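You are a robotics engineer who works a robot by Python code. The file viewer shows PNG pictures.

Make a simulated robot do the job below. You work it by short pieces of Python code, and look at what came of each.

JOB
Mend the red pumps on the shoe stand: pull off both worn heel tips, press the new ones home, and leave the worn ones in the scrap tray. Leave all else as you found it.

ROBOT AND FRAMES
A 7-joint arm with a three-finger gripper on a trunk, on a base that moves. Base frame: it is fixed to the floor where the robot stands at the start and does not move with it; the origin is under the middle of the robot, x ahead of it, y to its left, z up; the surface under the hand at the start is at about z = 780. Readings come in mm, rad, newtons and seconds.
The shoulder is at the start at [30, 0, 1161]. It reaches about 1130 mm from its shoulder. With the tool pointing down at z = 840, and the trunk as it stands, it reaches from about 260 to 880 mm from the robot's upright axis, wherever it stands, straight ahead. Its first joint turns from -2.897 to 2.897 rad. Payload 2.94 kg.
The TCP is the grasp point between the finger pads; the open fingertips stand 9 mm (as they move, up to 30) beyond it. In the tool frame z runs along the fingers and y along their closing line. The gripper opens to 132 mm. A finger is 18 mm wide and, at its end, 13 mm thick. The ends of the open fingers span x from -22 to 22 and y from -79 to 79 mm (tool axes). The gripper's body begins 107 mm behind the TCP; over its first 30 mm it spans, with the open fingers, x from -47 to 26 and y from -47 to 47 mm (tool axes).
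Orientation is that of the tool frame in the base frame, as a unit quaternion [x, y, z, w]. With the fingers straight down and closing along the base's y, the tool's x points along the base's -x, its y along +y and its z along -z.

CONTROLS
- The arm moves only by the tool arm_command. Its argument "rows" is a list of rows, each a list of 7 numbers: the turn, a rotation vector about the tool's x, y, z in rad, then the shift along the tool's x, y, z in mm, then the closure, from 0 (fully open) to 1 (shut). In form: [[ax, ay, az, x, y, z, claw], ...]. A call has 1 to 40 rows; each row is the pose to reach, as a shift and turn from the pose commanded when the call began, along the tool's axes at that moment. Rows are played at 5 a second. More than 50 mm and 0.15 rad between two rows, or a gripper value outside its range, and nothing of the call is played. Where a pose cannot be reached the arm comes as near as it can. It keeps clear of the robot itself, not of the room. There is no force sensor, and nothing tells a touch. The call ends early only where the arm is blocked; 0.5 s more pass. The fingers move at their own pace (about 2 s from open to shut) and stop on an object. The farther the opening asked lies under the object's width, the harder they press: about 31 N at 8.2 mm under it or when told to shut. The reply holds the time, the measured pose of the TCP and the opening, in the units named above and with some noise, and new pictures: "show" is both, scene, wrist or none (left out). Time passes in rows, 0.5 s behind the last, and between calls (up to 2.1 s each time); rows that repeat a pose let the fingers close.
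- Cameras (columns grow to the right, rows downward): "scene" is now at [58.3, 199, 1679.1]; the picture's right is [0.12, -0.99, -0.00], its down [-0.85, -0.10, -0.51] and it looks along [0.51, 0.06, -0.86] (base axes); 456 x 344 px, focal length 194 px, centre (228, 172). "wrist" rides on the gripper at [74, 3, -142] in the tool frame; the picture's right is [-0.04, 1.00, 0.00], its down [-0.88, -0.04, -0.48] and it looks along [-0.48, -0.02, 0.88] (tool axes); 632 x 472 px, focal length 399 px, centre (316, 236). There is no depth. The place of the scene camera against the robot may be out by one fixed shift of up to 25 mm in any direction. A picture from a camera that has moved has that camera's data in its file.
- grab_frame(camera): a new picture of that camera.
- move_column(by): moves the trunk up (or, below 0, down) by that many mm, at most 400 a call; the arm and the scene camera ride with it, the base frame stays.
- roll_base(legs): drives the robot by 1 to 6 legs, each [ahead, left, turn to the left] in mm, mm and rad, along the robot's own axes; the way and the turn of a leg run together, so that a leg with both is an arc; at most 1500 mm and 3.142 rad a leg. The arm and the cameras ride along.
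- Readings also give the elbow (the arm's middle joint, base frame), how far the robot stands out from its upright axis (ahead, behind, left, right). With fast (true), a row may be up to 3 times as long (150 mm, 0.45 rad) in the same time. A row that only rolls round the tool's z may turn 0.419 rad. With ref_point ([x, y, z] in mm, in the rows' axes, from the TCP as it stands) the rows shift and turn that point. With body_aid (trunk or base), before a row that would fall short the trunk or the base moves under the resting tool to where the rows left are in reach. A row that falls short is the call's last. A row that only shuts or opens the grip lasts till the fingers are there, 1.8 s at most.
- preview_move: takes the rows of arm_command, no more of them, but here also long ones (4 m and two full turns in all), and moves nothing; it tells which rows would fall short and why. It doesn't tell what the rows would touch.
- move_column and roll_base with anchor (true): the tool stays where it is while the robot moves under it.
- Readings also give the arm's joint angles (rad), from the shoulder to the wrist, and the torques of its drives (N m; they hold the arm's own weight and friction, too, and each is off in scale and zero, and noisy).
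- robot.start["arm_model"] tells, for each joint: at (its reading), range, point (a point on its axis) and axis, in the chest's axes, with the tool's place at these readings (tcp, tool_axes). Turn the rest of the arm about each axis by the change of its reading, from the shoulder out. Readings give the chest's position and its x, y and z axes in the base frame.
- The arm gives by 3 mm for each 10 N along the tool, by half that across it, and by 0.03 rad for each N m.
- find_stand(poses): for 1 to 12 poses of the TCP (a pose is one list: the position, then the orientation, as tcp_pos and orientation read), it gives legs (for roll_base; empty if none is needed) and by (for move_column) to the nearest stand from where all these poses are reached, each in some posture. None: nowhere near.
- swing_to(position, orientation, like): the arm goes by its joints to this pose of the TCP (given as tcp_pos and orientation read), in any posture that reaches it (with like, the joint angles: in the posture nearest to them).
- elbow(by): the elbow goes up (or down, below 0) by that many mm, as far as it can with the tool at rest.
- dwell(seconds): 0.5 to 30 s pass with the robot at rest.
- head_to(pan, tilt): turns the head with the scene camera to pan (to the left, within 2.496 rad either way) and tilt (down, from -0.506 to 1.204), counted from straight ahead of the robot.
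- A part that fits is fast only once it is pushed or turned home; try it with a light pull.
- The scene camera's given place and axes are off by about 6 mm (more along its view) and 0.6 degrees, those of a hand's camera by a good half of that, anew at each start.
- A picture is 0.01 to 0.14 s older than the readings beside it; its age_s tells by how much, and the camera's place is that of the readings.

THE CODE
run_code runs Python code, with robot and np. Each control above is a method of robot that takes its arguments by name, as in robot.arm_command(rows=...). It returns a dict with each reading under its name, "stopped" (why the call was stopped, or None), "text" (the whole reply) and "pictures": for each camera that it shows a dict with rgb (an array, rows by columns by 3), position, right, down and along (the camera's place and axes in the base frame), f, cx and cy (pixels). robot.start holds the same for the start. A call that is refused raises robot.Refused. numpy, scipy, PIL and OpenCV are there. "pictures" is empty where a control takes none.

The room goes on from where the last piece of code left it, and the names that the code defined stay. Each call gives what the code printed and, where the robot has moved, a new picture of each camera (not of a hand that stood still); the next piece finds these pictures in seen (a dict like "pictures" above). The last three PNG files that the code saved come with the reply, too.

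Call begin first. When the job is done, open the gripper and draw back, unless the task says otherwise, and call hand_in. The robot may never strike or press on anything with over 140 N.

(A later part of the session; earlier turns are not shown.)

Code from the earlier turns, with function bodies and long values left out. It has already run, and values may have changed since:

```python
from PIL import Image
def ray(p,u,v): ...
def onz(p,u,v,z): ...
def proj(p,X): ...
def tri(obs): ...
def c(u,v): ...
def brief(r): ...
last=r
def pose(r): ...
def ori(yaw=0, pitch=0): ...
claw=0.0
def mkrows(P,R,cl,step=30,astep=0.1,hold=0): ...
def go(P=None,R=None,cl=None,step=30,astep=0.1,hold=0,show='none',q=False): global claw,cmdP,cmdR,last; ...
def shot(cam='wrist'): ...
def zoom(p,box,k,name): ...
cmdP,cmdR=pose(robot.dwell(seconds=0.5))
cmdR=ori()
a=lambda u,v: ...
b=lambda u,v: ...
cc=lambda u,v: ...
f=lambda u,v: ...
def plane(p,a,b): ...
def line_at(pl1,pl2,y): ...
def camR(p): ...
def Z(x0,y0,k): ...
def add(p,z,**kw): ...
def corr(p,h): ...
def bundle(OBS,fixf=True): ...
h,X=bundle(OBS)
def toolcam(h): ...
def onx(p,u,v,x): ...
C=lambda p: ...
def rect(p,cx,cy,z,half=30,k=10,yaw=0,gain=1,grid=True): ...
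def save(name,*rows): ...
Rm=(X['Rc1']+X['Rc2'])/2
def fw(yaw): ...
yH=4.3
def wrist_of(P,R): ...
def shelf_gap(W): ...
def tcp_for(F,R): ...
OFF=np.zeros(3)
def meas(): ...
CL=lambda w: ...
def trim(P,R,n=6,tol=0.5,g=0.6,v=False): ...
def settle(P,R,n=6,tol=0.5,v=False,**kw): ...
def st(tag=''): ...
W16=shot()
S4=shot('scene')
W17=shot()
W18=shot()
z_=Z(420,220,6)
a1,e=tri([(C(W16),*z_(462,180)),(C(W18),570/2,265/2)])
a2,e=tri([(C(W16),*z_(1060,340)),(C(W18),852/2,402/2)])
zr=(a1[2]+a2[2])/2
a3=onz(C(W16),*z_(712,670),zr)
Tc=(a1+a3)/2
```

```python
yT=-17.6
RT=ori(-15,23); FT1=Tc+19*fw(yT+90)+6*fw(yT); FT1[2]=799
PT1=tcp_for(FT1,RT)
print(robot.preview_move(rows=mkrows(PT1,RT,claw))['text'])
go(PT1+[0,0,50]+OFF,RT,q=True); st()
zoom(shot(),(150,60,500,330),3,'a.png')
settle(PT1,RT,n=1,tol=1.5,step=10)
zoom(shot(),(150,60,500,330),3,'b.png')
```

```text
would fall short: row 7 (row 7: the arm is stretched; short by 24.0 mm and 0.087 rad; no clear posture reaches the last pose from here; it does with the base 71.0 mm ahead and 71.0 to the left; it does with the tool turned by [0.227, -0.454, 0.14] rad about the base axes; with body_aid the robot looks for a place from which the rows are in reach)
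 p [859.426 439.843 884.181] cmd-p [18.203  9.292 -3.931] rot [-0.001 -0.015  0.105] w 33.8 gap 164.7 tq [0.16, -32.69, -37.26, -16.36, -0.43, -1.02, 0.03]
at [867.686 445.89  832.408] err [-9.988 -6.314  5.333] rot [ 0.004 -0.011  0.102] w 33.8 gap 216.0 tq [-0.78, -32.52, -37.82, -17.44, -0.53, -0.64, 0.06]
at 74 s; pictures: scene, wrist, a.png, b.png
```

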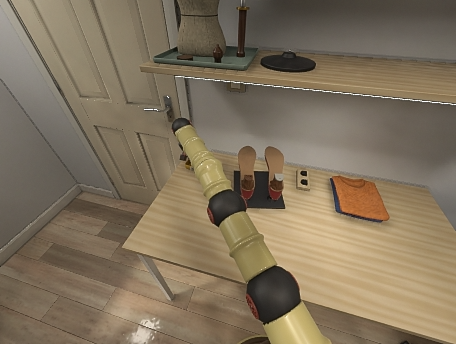

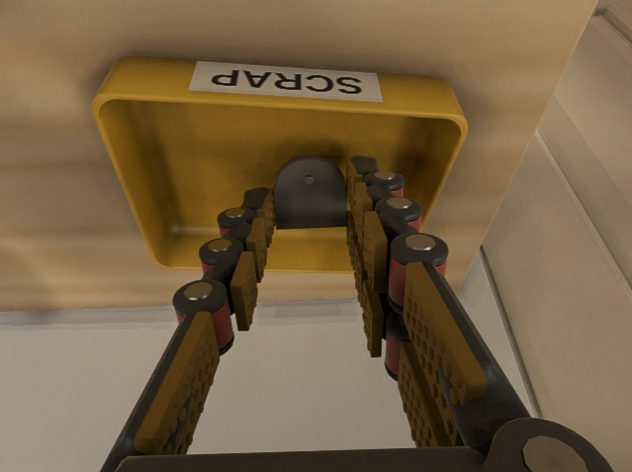

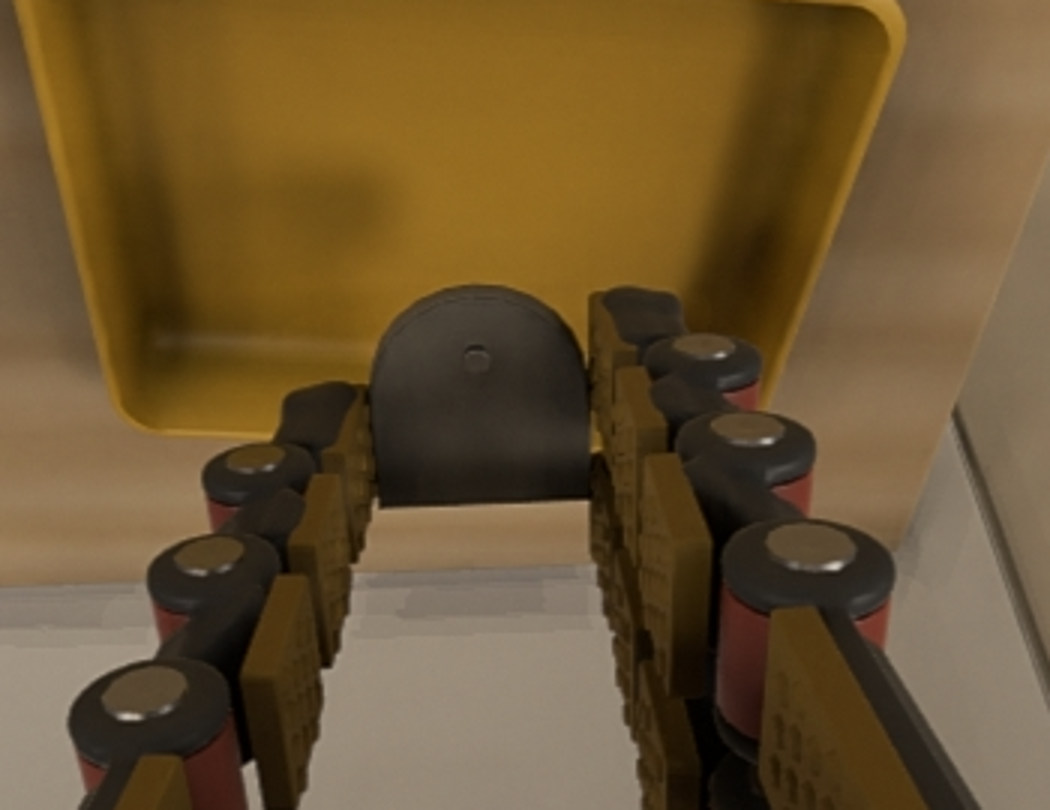

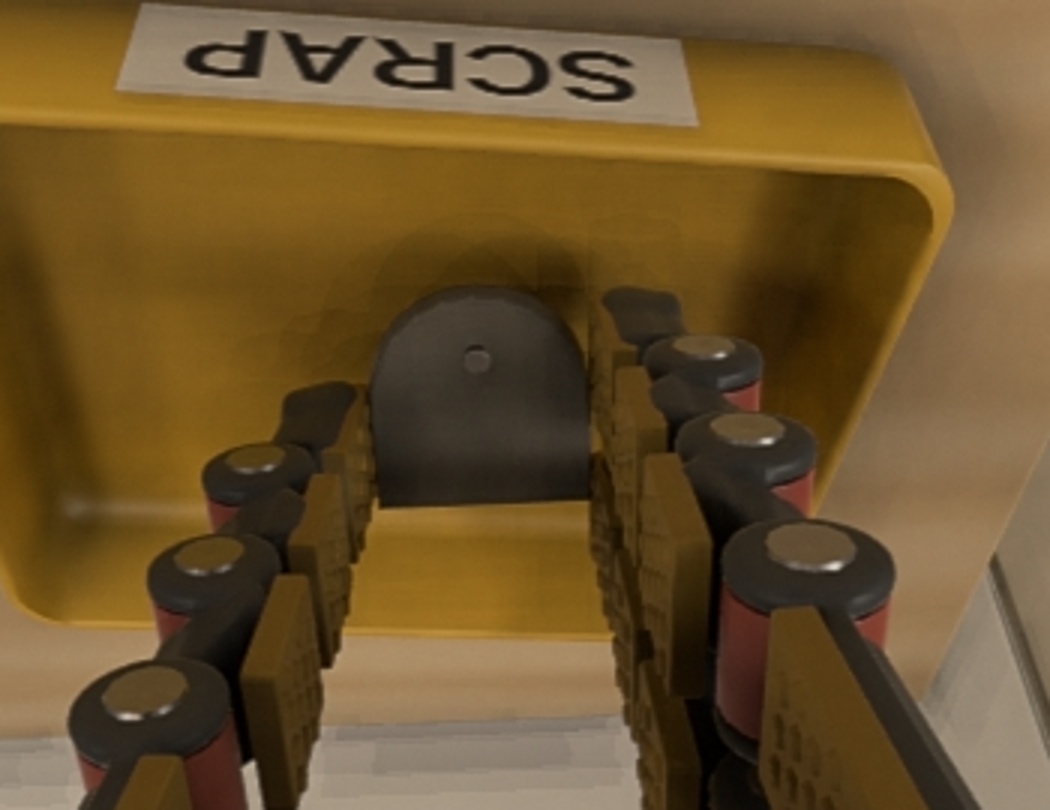

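```python
print(last['text'])
def resync():
    global cmdP,cmdR
    cmdP,cmdR=meas(); OFF[:]=0
resync()
RT=ori(-6,27); FT1=Tc+14*fw(yT+90)+4*fw(yT); FT1[2]=803
PT1=tcp_for(FT1,RT)
pv=robot.preview_move(rows=mkrows(PT1,RT,claw))['text'];print(pv)
if pv.startswith('every'):
    go(PT1,RT,q=True,step=5); st()
    zoom(shot(),(150,60,500,330),3,'b.png')
```

```text
time: 73.5
tcp_pos: [867.2, 444.5, 834.0]
orientation: [0.078, 0.976, -0.014, 0.204]
width: 33.8
joint angles: [-0.562, 1.342, -0.106, 0.321, -0.278, 1.267, 0.764]
joint torques: [-0.78, -32.52, -37.82, -17.44, -0.53, -0.64, 0.06]
elbow: [405.3, 236.2, 1041.2]
out of reach, approached as far as the arm can: row 1 (row 1: the arm is stretched; short by 7.0 mm and 0.0 rad)
joints allow a turn about the tool's z of: [2.269, -3.665]
trunk travel left (down, up): [-22.0, 518.0]
robot x, y, heading: [0.8, -3.1, -0.004]
stands out: [903.0, 270.0, 521.0, 270.0]
chest position: [7.6, 4.1, 954.5]
chest axes: [[1.0, 0.0, -0.0069], [0.0, 1.0, -0.0048], [0.0069, 0.0048, 1.0]]
head pan, tilt: [0.099, 0.752]
every row is in reach
 p [868.817 445.88  830.321] cmd-p [ 3.18   0.526 -0.145] rot [ 0.001 -0.005  0.007] w 33.8 gap 225.5 tq [-0.29, -33.02, -37.2, -15.79, -0.63, -1.1, 0.09]
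at 74 s; pictures: scene, wrist, b.png
```

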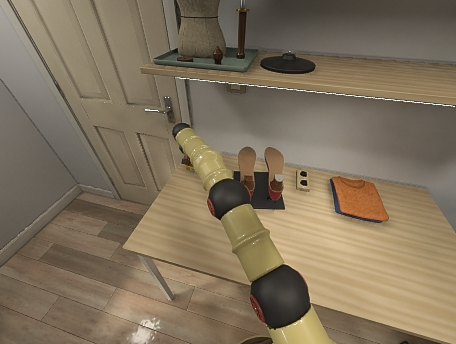

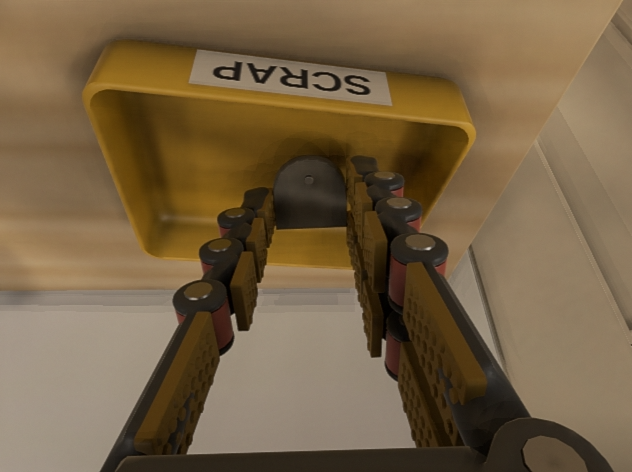

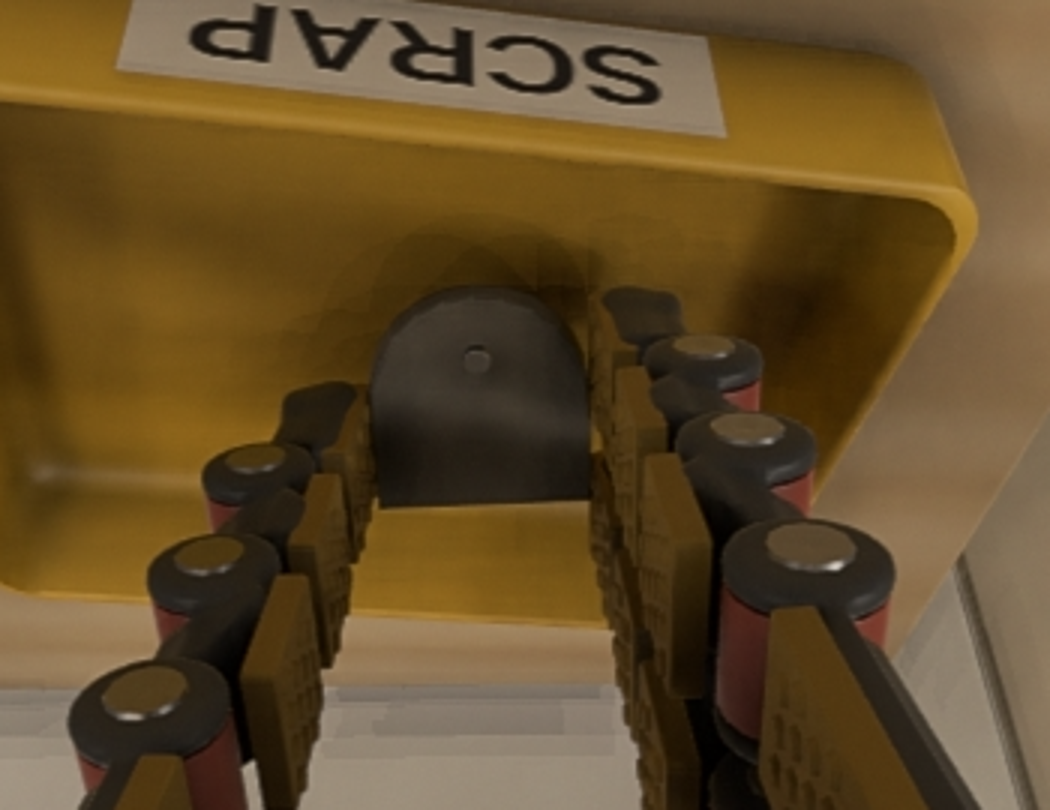

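```python
go(cmdP+[-2,0,-4],q=True); st()
go(cl=CL(46),hold=4,q=True); st()
zoom(shot(),(150,60,500,330),3,'a.png')
go(cmdP+[-20,-8,50],q=True,step=12); st()
W19=shot();zoom(W19,(150,20,500,290),3,'b.png')
```

```text
p [864.882 444.267 827.168] cmd-p [ 5.115  2.139 -0.992] rot [-0.001 -0.004  0.007] w 33.8 gap 228.5 tq [-0.17, -32.87, -37.81, -16.22, -0.6, -1.31, 0.05]
 p [864.593 444.787 827.052] cmd-p [ 5.403  1.618 -0.876] rot [-0.003 -0.002  0.006] w 46.0 gap 228.5 tq [-0.4, -32.92, -37.25, -15.77, -0.54, -1.18, 0.06]
 p [845.077 436.54  878.113] cmd-p [ 4.919  1.866 -1.937] rot [-0.004 -0.003  0.005] w 46.0 gap 177.5 tq [-1.35, -31.34, -36.67, -16.11, -0.61, -1.06, 0.09]
at 79 s; pictures: scene, wrist, a.png, b.png
```

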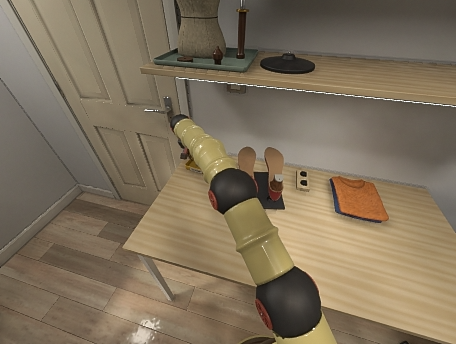

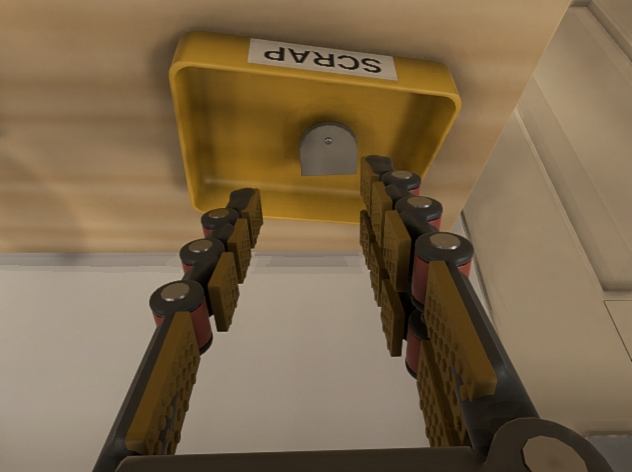

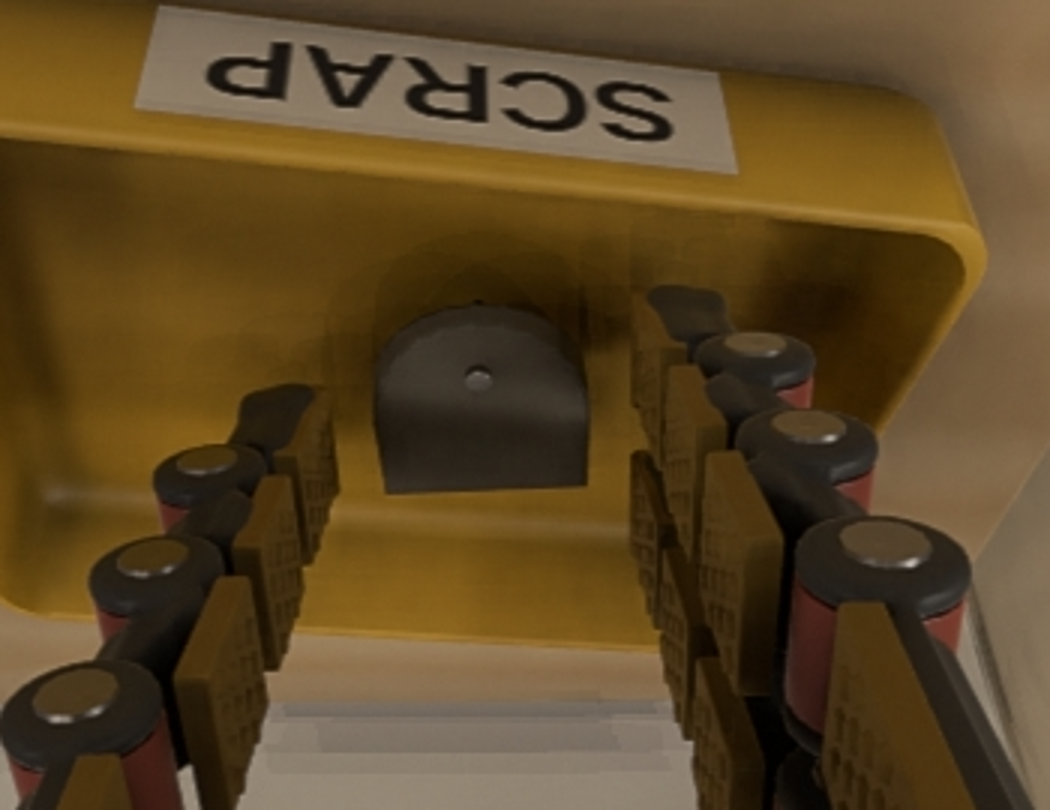

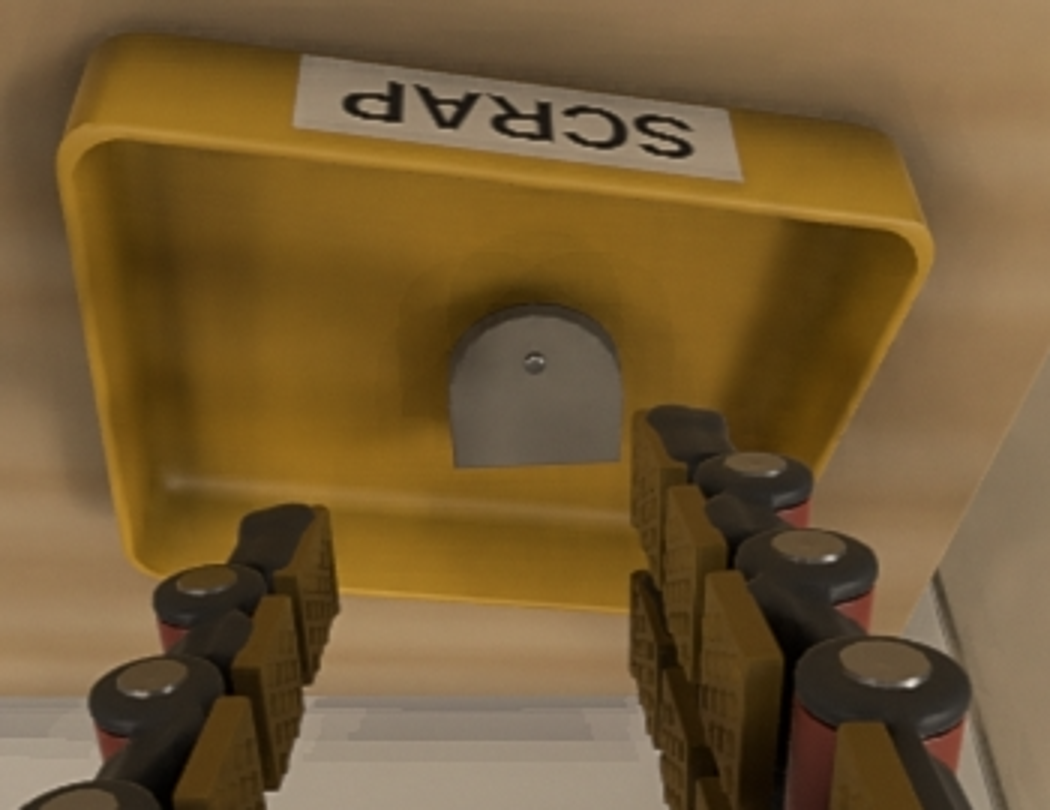

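```python
go([720,380,960],ori(5,25),q=True); 
go([590,260,1010],ori(yH,20),q=True,cl=CL(52)); resync()
go([585,175,1000],ori(yH,18),q=True); st()
W20=shot(); zoom(W20,(220,130,420,290),6,'a.png')
RR=ori(yH,14)
FR=Rm-9.5*fw(yH); FR[2]=951.6
PR=tcp_for(FR,RR); print(PR,shelf_gap(wrist_of(PR,RR)),shelf_gap(wrist_of(PR+[0,0,15],RR)))
go([575,55,1005],RR,q=True); st()
settle(PR+[-22,0,16],RR,n=1,tol=1.0)
W21=shot(); zoom(W21,(200,110,430,290),5,'b.png')
```

```text
p [583.273 174.967 999.137] cmd-p [1.727 0.033 0.863] rot [ 0.001 -0.001  0.   ] w 52.2 gap 152.9 tq [-0.29, -15.07, -26.92, -14.6, -0.06, -1.13, 0.09]
[642.821  57.571 981.194] 79.75603133335773 68.35951113670349
 p [ 575.572   55.241 1003.498] cmd-p [-0.572 -0.241  1.502] rot [-0.001 -0.001  0.002] w 52.2 gap 121.5 tq [-0.01, -13.98, -25.94, -14.57, 0.19, -0.95, 0.06]
at [622.354  56.202 997.558] err [ 1.533 -1.369  0.364] rot [-0.005 -0.002  0.004] w 52.2 gap 83.4 tq [0.14, -16.5, -27.87, -14.6, 0.24, -0.93, 0.01]
at 88 s; pictures: scene, wrist, a.png, b.png
```

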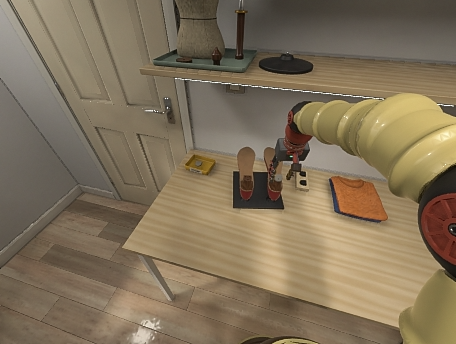

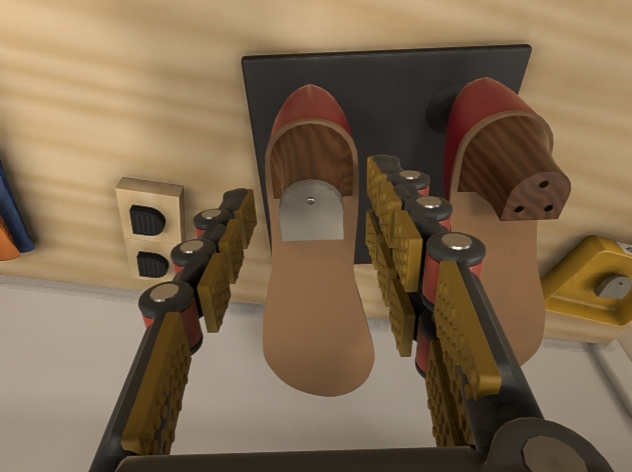

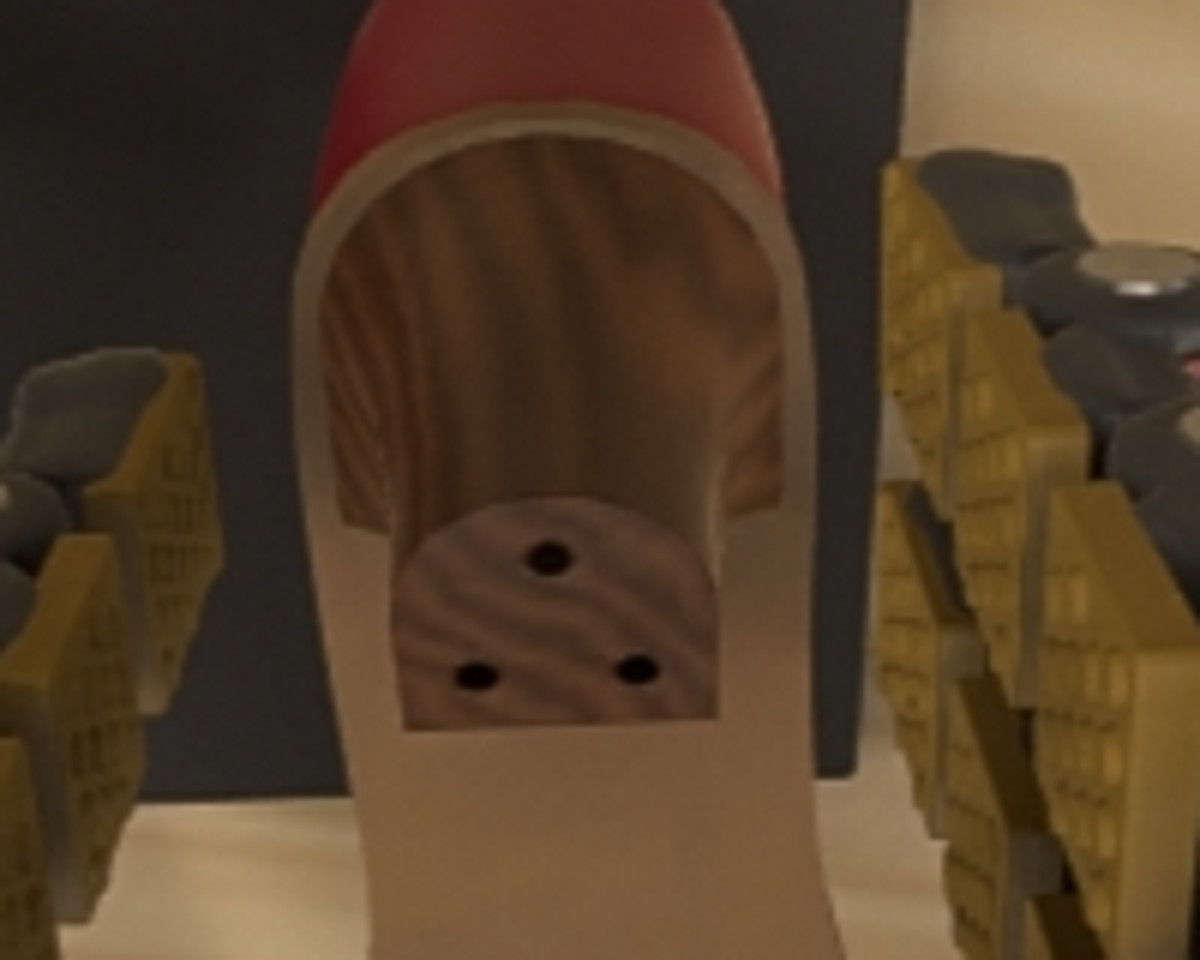

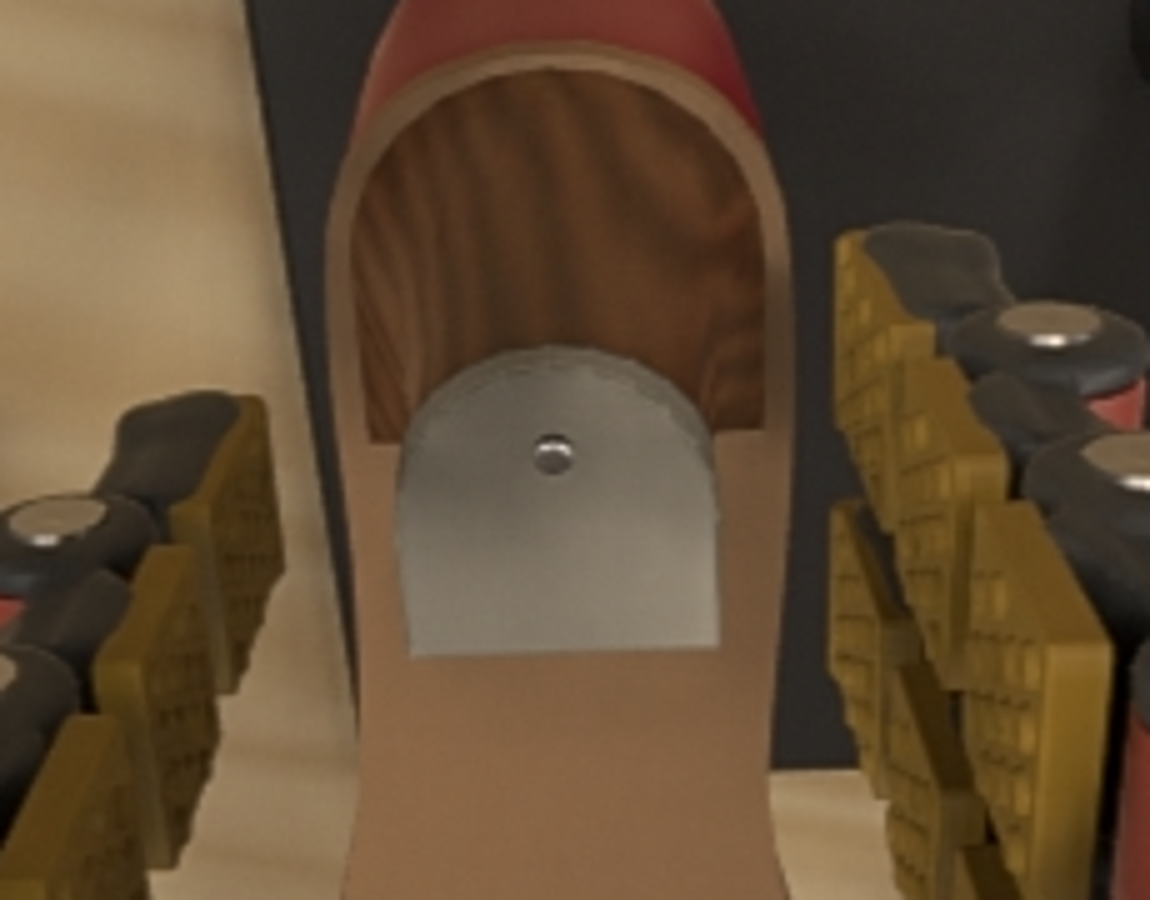

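```python
z_=Z(200,110,5)
for n,uv in dict(Rpin=(553,455),Rc1=(411,658),Rc2=(720,648)).items(): print(n, onz(C(W21),*z_(*uv),X[n][2])-X[n])
add(W21,z_,Rpin=(553,455),Rc1=(411,658),Rc2=(720,648))
zoom(W21,(480,150,600,240),10,'c.png')
go(PR+[0,0,10]+OFF,RR,q=True,step=8)
settle(PR,RR,n=2,tol=1.0,step=4)
go(cl=CL(38),hold=2,q=True); st()
zoom(shot(),(200,110,430,290),5,'a.png')
```

```text
Rpin [ 1.589 -0.149  0.   ]
Rc1 [ 1.709 -0.131  0.   ]
Rc2 [1.61  0.133 0.   ]
at [642.957  58.548 981.774] err [0.135 0.977 0.58 ] rot [-0.002 -0.002  0.004] w 52.2 gap 79.8 tq [-0.45, -17.33, -28.74, -15.0, 0.2, -0.7, 0.06]
 p [643.136  58.529 982.062] cmd-p [-2.257  0.587 -1.013] rot [-0.003 -0.001  0.004] w 37.8 gap 79.3 tq [-0.53, -17.5, -28.5, -14.62, 0.19, -0.8, 0.05]
at 92 s; pictures: scene, wrist, c.png, a.png
```

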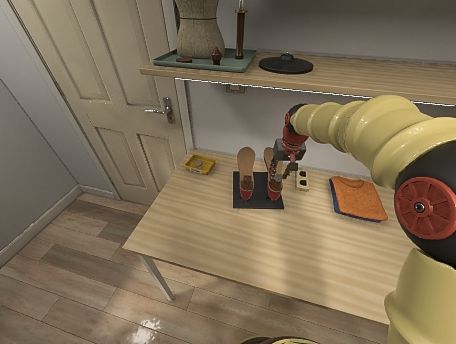

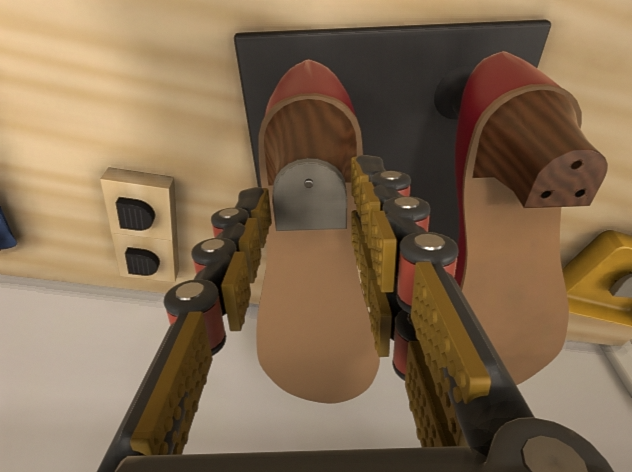

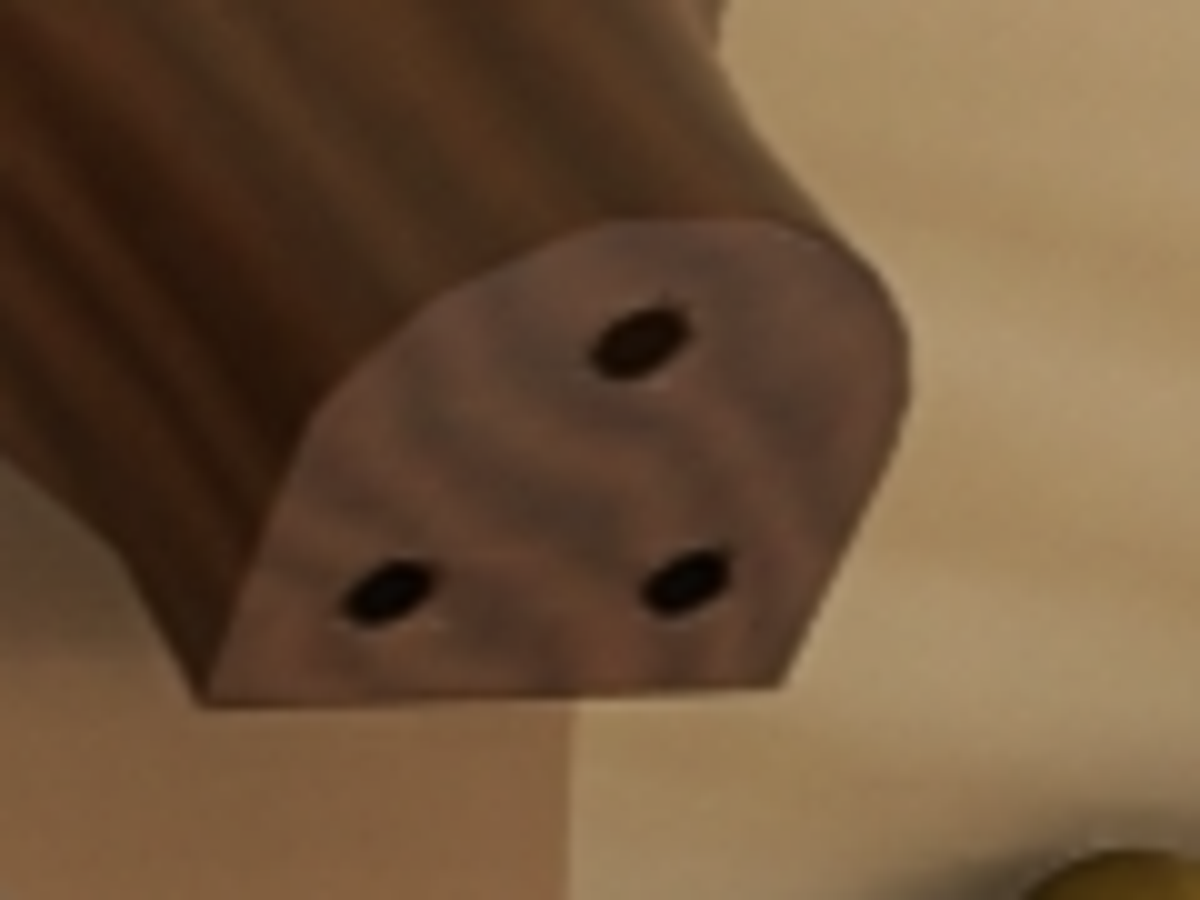

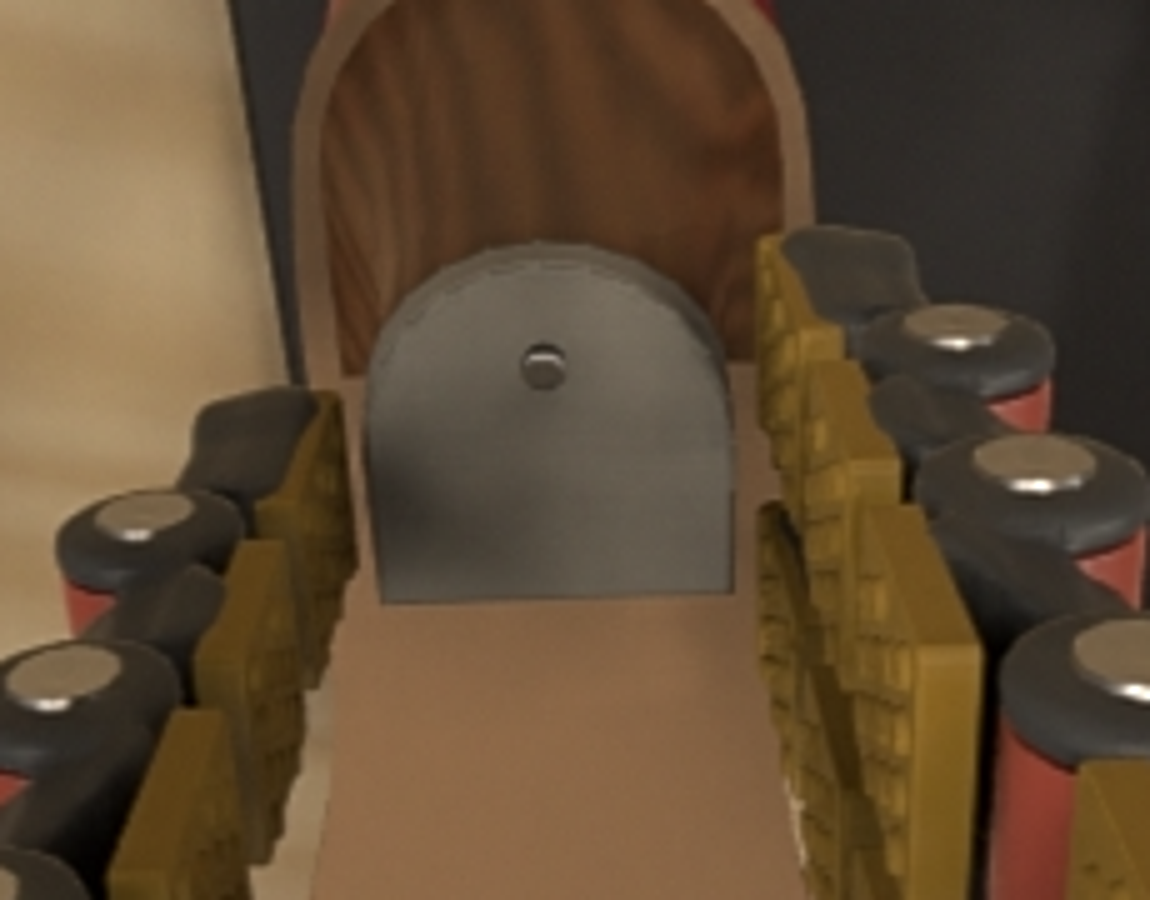

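```python
W22=shot()
go(cmdP+[0.5,0,-0.7],q=True)
go(cl=CL(22),hold=6,q=True); p0,_=st('grip')
for i in range(7):
    go(cmdP+[0,0,2.5],q=True); p,_=st('up')
    if p[2]>p0[2]+4: break
zoom(shot(),(200,110,430,290),5,'a.png')
if p[2]>p0[2]+4:
    go(cmdP+[0,0,max(0,p0[2]+15-p[2])],q=True,step=4); st('clear')
    zoom(shot(),(200,110,430,290),5,'b.png')
```

```text
grip p [642.977  58.584 980.931] cmd-p [-1.598  0.532 -0.582] rot [-0.004  0.002  0.002] w 33.5 gap 79.7 tq [-0.03, -19.16, -31.03, -16.66, -0.21, -1.1, 0.07]
up p [643.051  58.586 980.932] cmd-p [-1.672  0.53   1.917] rot [-0.004  0.004  0.002] w 33.5 gap 79.3 tq [0.33, -20.73, -34.57, -19.47, -0.01, -1.58, 0.01]
up p [641.461  58.266 981.934] cmd-p [-0.082  0.849  3.415] rot [-0.008  0.005  0.001] w 33.5 gap 79.3 tq [-3.02, -23.3, -38.52, -22.23, 0.62, -2.5, 0.08]
up p [642.699  58.024 987.522] cmd-p [-1.32   1.092  0.327] rot [-0.002 -0.002  0.004] w 33.5 gap 75.3 tq [-2.61, -15.78, -26.92, -13.91, 0.56, -1.14, 0.08]
clear p [645.449  58.601 997.281] cmd-p [-4.07   0.514 -1.023] rot [ 0.001 -0.001  0.001] w 33.5 gap 66.1 tq [-0.31, -17.23, -28.24, -14.82, 0.2, -0.94, 0.06]
at 100 s; pictures: scene, wrist, a.png, b.png
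```

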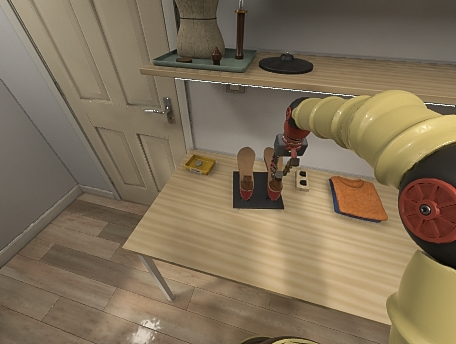

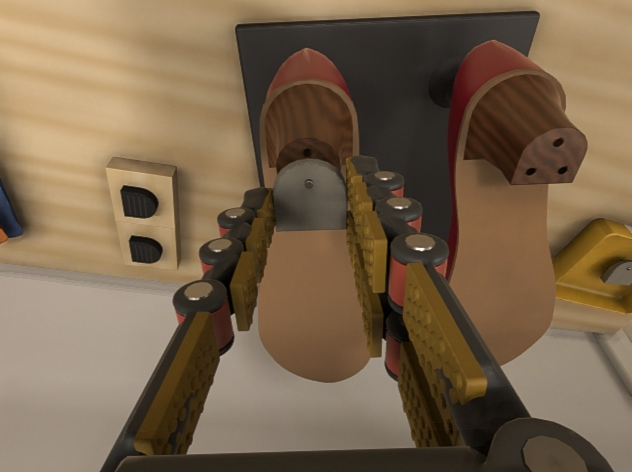

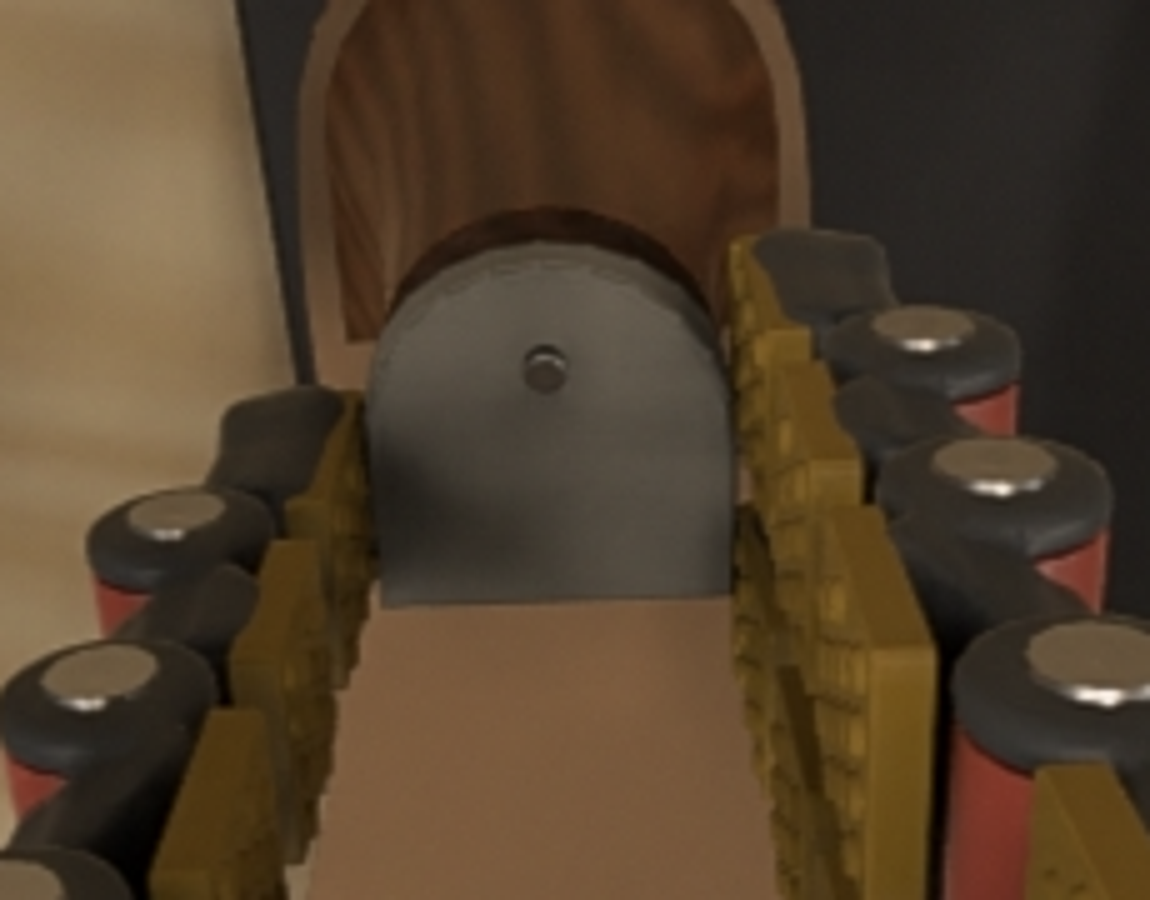

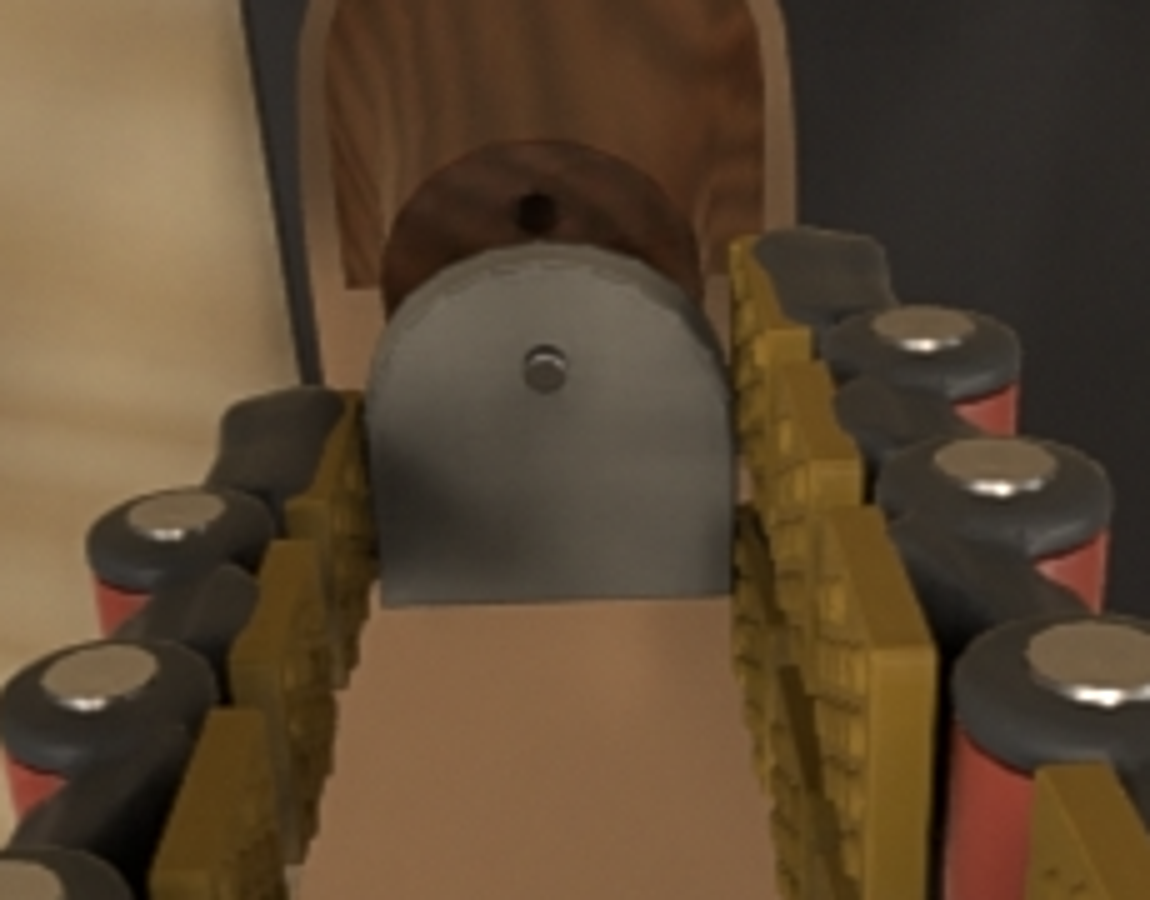

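```python
go(cmdP+[-60,0,3],q=True,step=15); st()
W23=shot(); zoom(W23,(220,130,420,290),6,'a.png')
go([580,200,1010],ori(yH,20),q=True)
go([660,330,990],ori(0,24),q=True)
RT=ori(-12,25); FT2=Tc-27*fw(yT+90)-6*fw(yT); FT2[2]=800
PT2=tcp_for(FT2,RT)
pv=robot.preview_move(rows=mkrows(PT2+[-10,-5,45],RT,claw))['text'];print(pv)
if pv.startswith('every'):
    go(PT2+[-10,-5,45],RT,q=True); st()
    zoom(shot(),(150,40,500,310),3,'b.png')
    print(robot.preview_move(rows=mkrows(PT2,RT,claw))['text'])
```

```text
p [ 582.252   58.085 1000.308] cmd-p [-0.873  1.031 -1.051] rot [-0.001  0.001  0.001] w 33.5 gap 116.3 tq [-0.97, -14.91, -27.18, -14.88, 0.12, -1.02, 0.07]
every row is in reach
 p [840.442 405.143 876.112] cmd-p [ 0.788  1.438 -3.469] rot [ 0.002  0.002 -0.002] w 33.5 gap 174.7 tq [-0.68, -30.36, -35.88, -15.66, -0.59, -0.94, 0.08]
every row is in reach
at 107 s; pictures: scene, wrist, a.png, b.png
```

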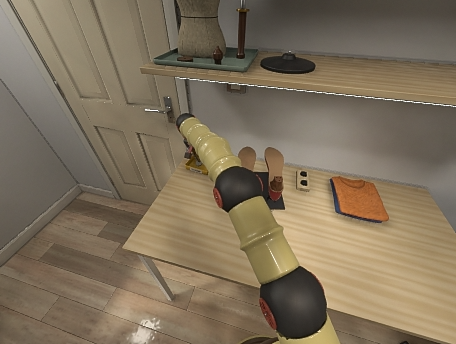

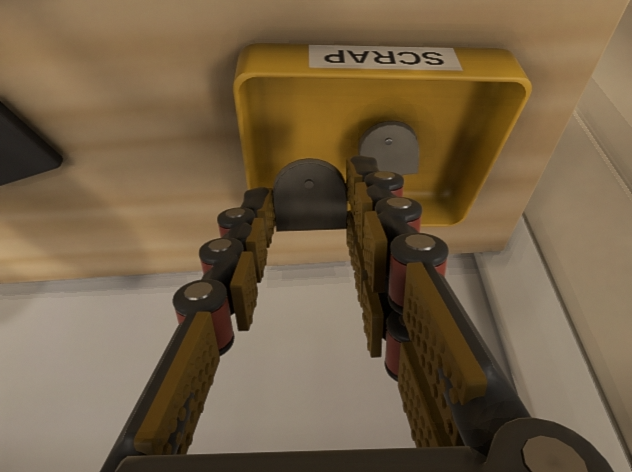

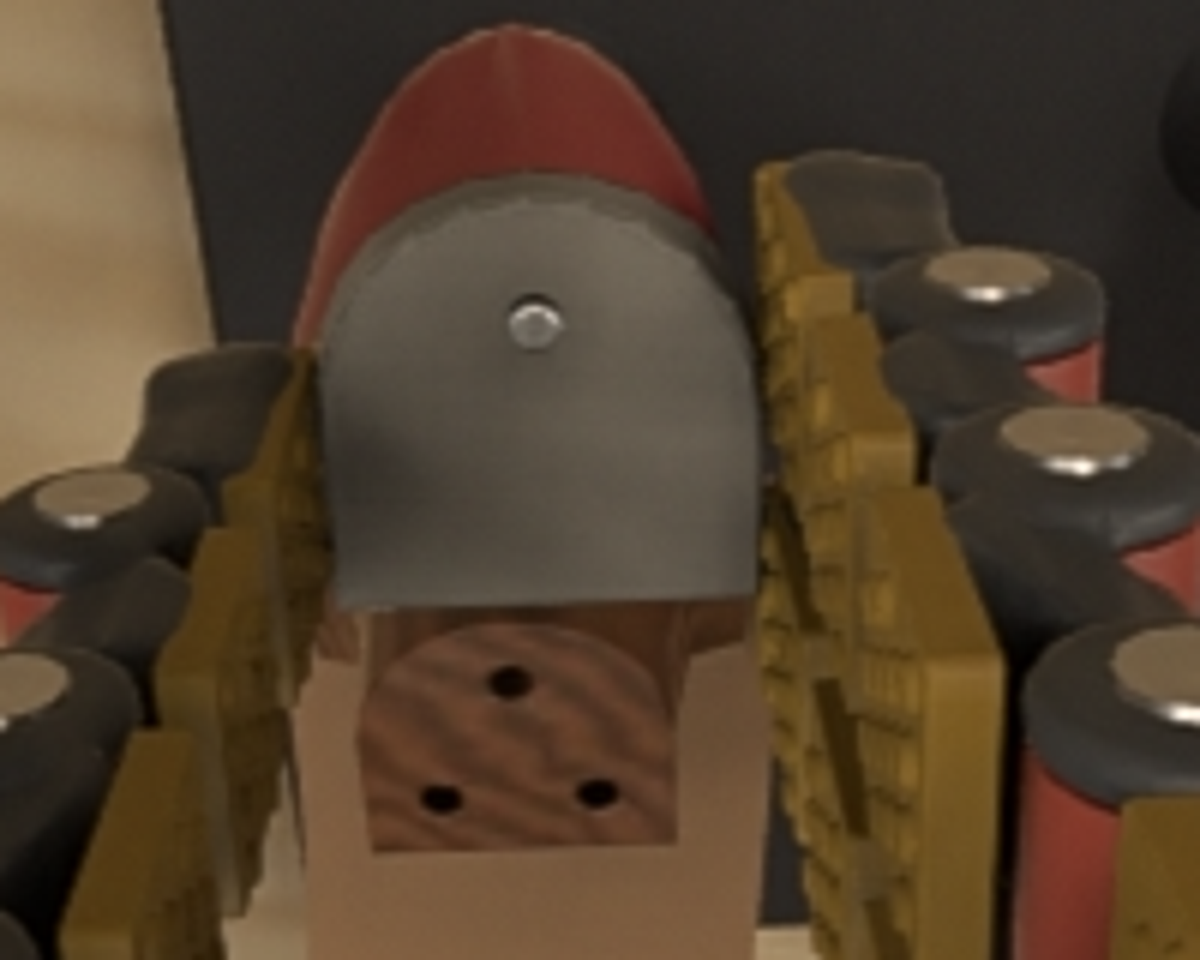

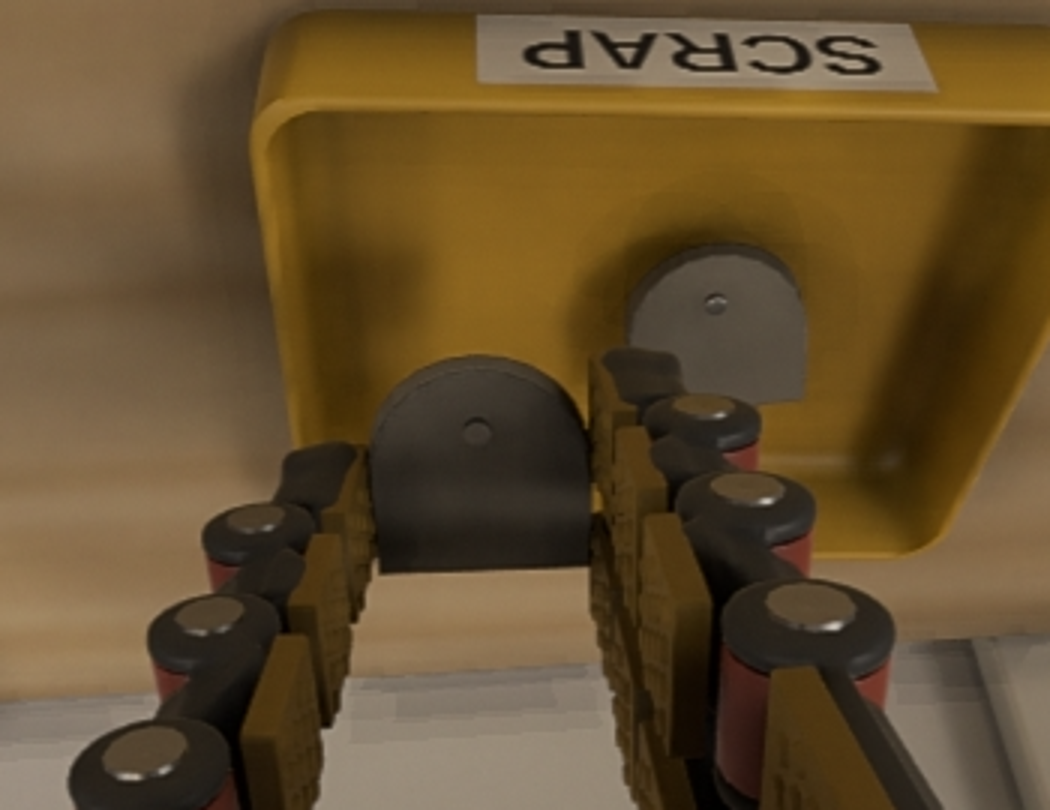

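```python
go(PT2+[0.8,1.4,-2],RT,q=True,step=10); st()
zoom(shot(),(150,40,500,310),3,'a.png')
go(cl=CL(41),hold=4,q=True); st()
go(cmdP+[-15,-3,50],q=True,step=12); st()
zoom(shot(),(190,20,540,290),3,'b.png')
```

```text
p [852.592 413.249 829.681] cmd-p [-0.562 -0.268 -4.038] rot [-0.    -0.002  0.   ] w 33.5 gap 221.7 tq [-0.56, -32.28, -36.69, -15.33, -0.55, -1.05, 0.09]
 p [852.33  413.484 829.495] cmd-p [-0.3   -0.503 -3.852] rot [-0.001 -0.     0.001] w 40.8 gap 221.7 tq [-0.34, -31.89, -36.59, -15.39, -0.53, -1.03, 0.04]
 p [840.665 410.284 878.192] cmd-p [-3.635 -0.303 -2.55 ] rot [-0.002 -0.002 -0.002] w 40.8 gap 173.1 tq [-0.62, -31.39, -36.49, -15.47, -0.55, -0.99, 0.06]
at 112 s; pictures: scene, wrist, a.png, b.png
```

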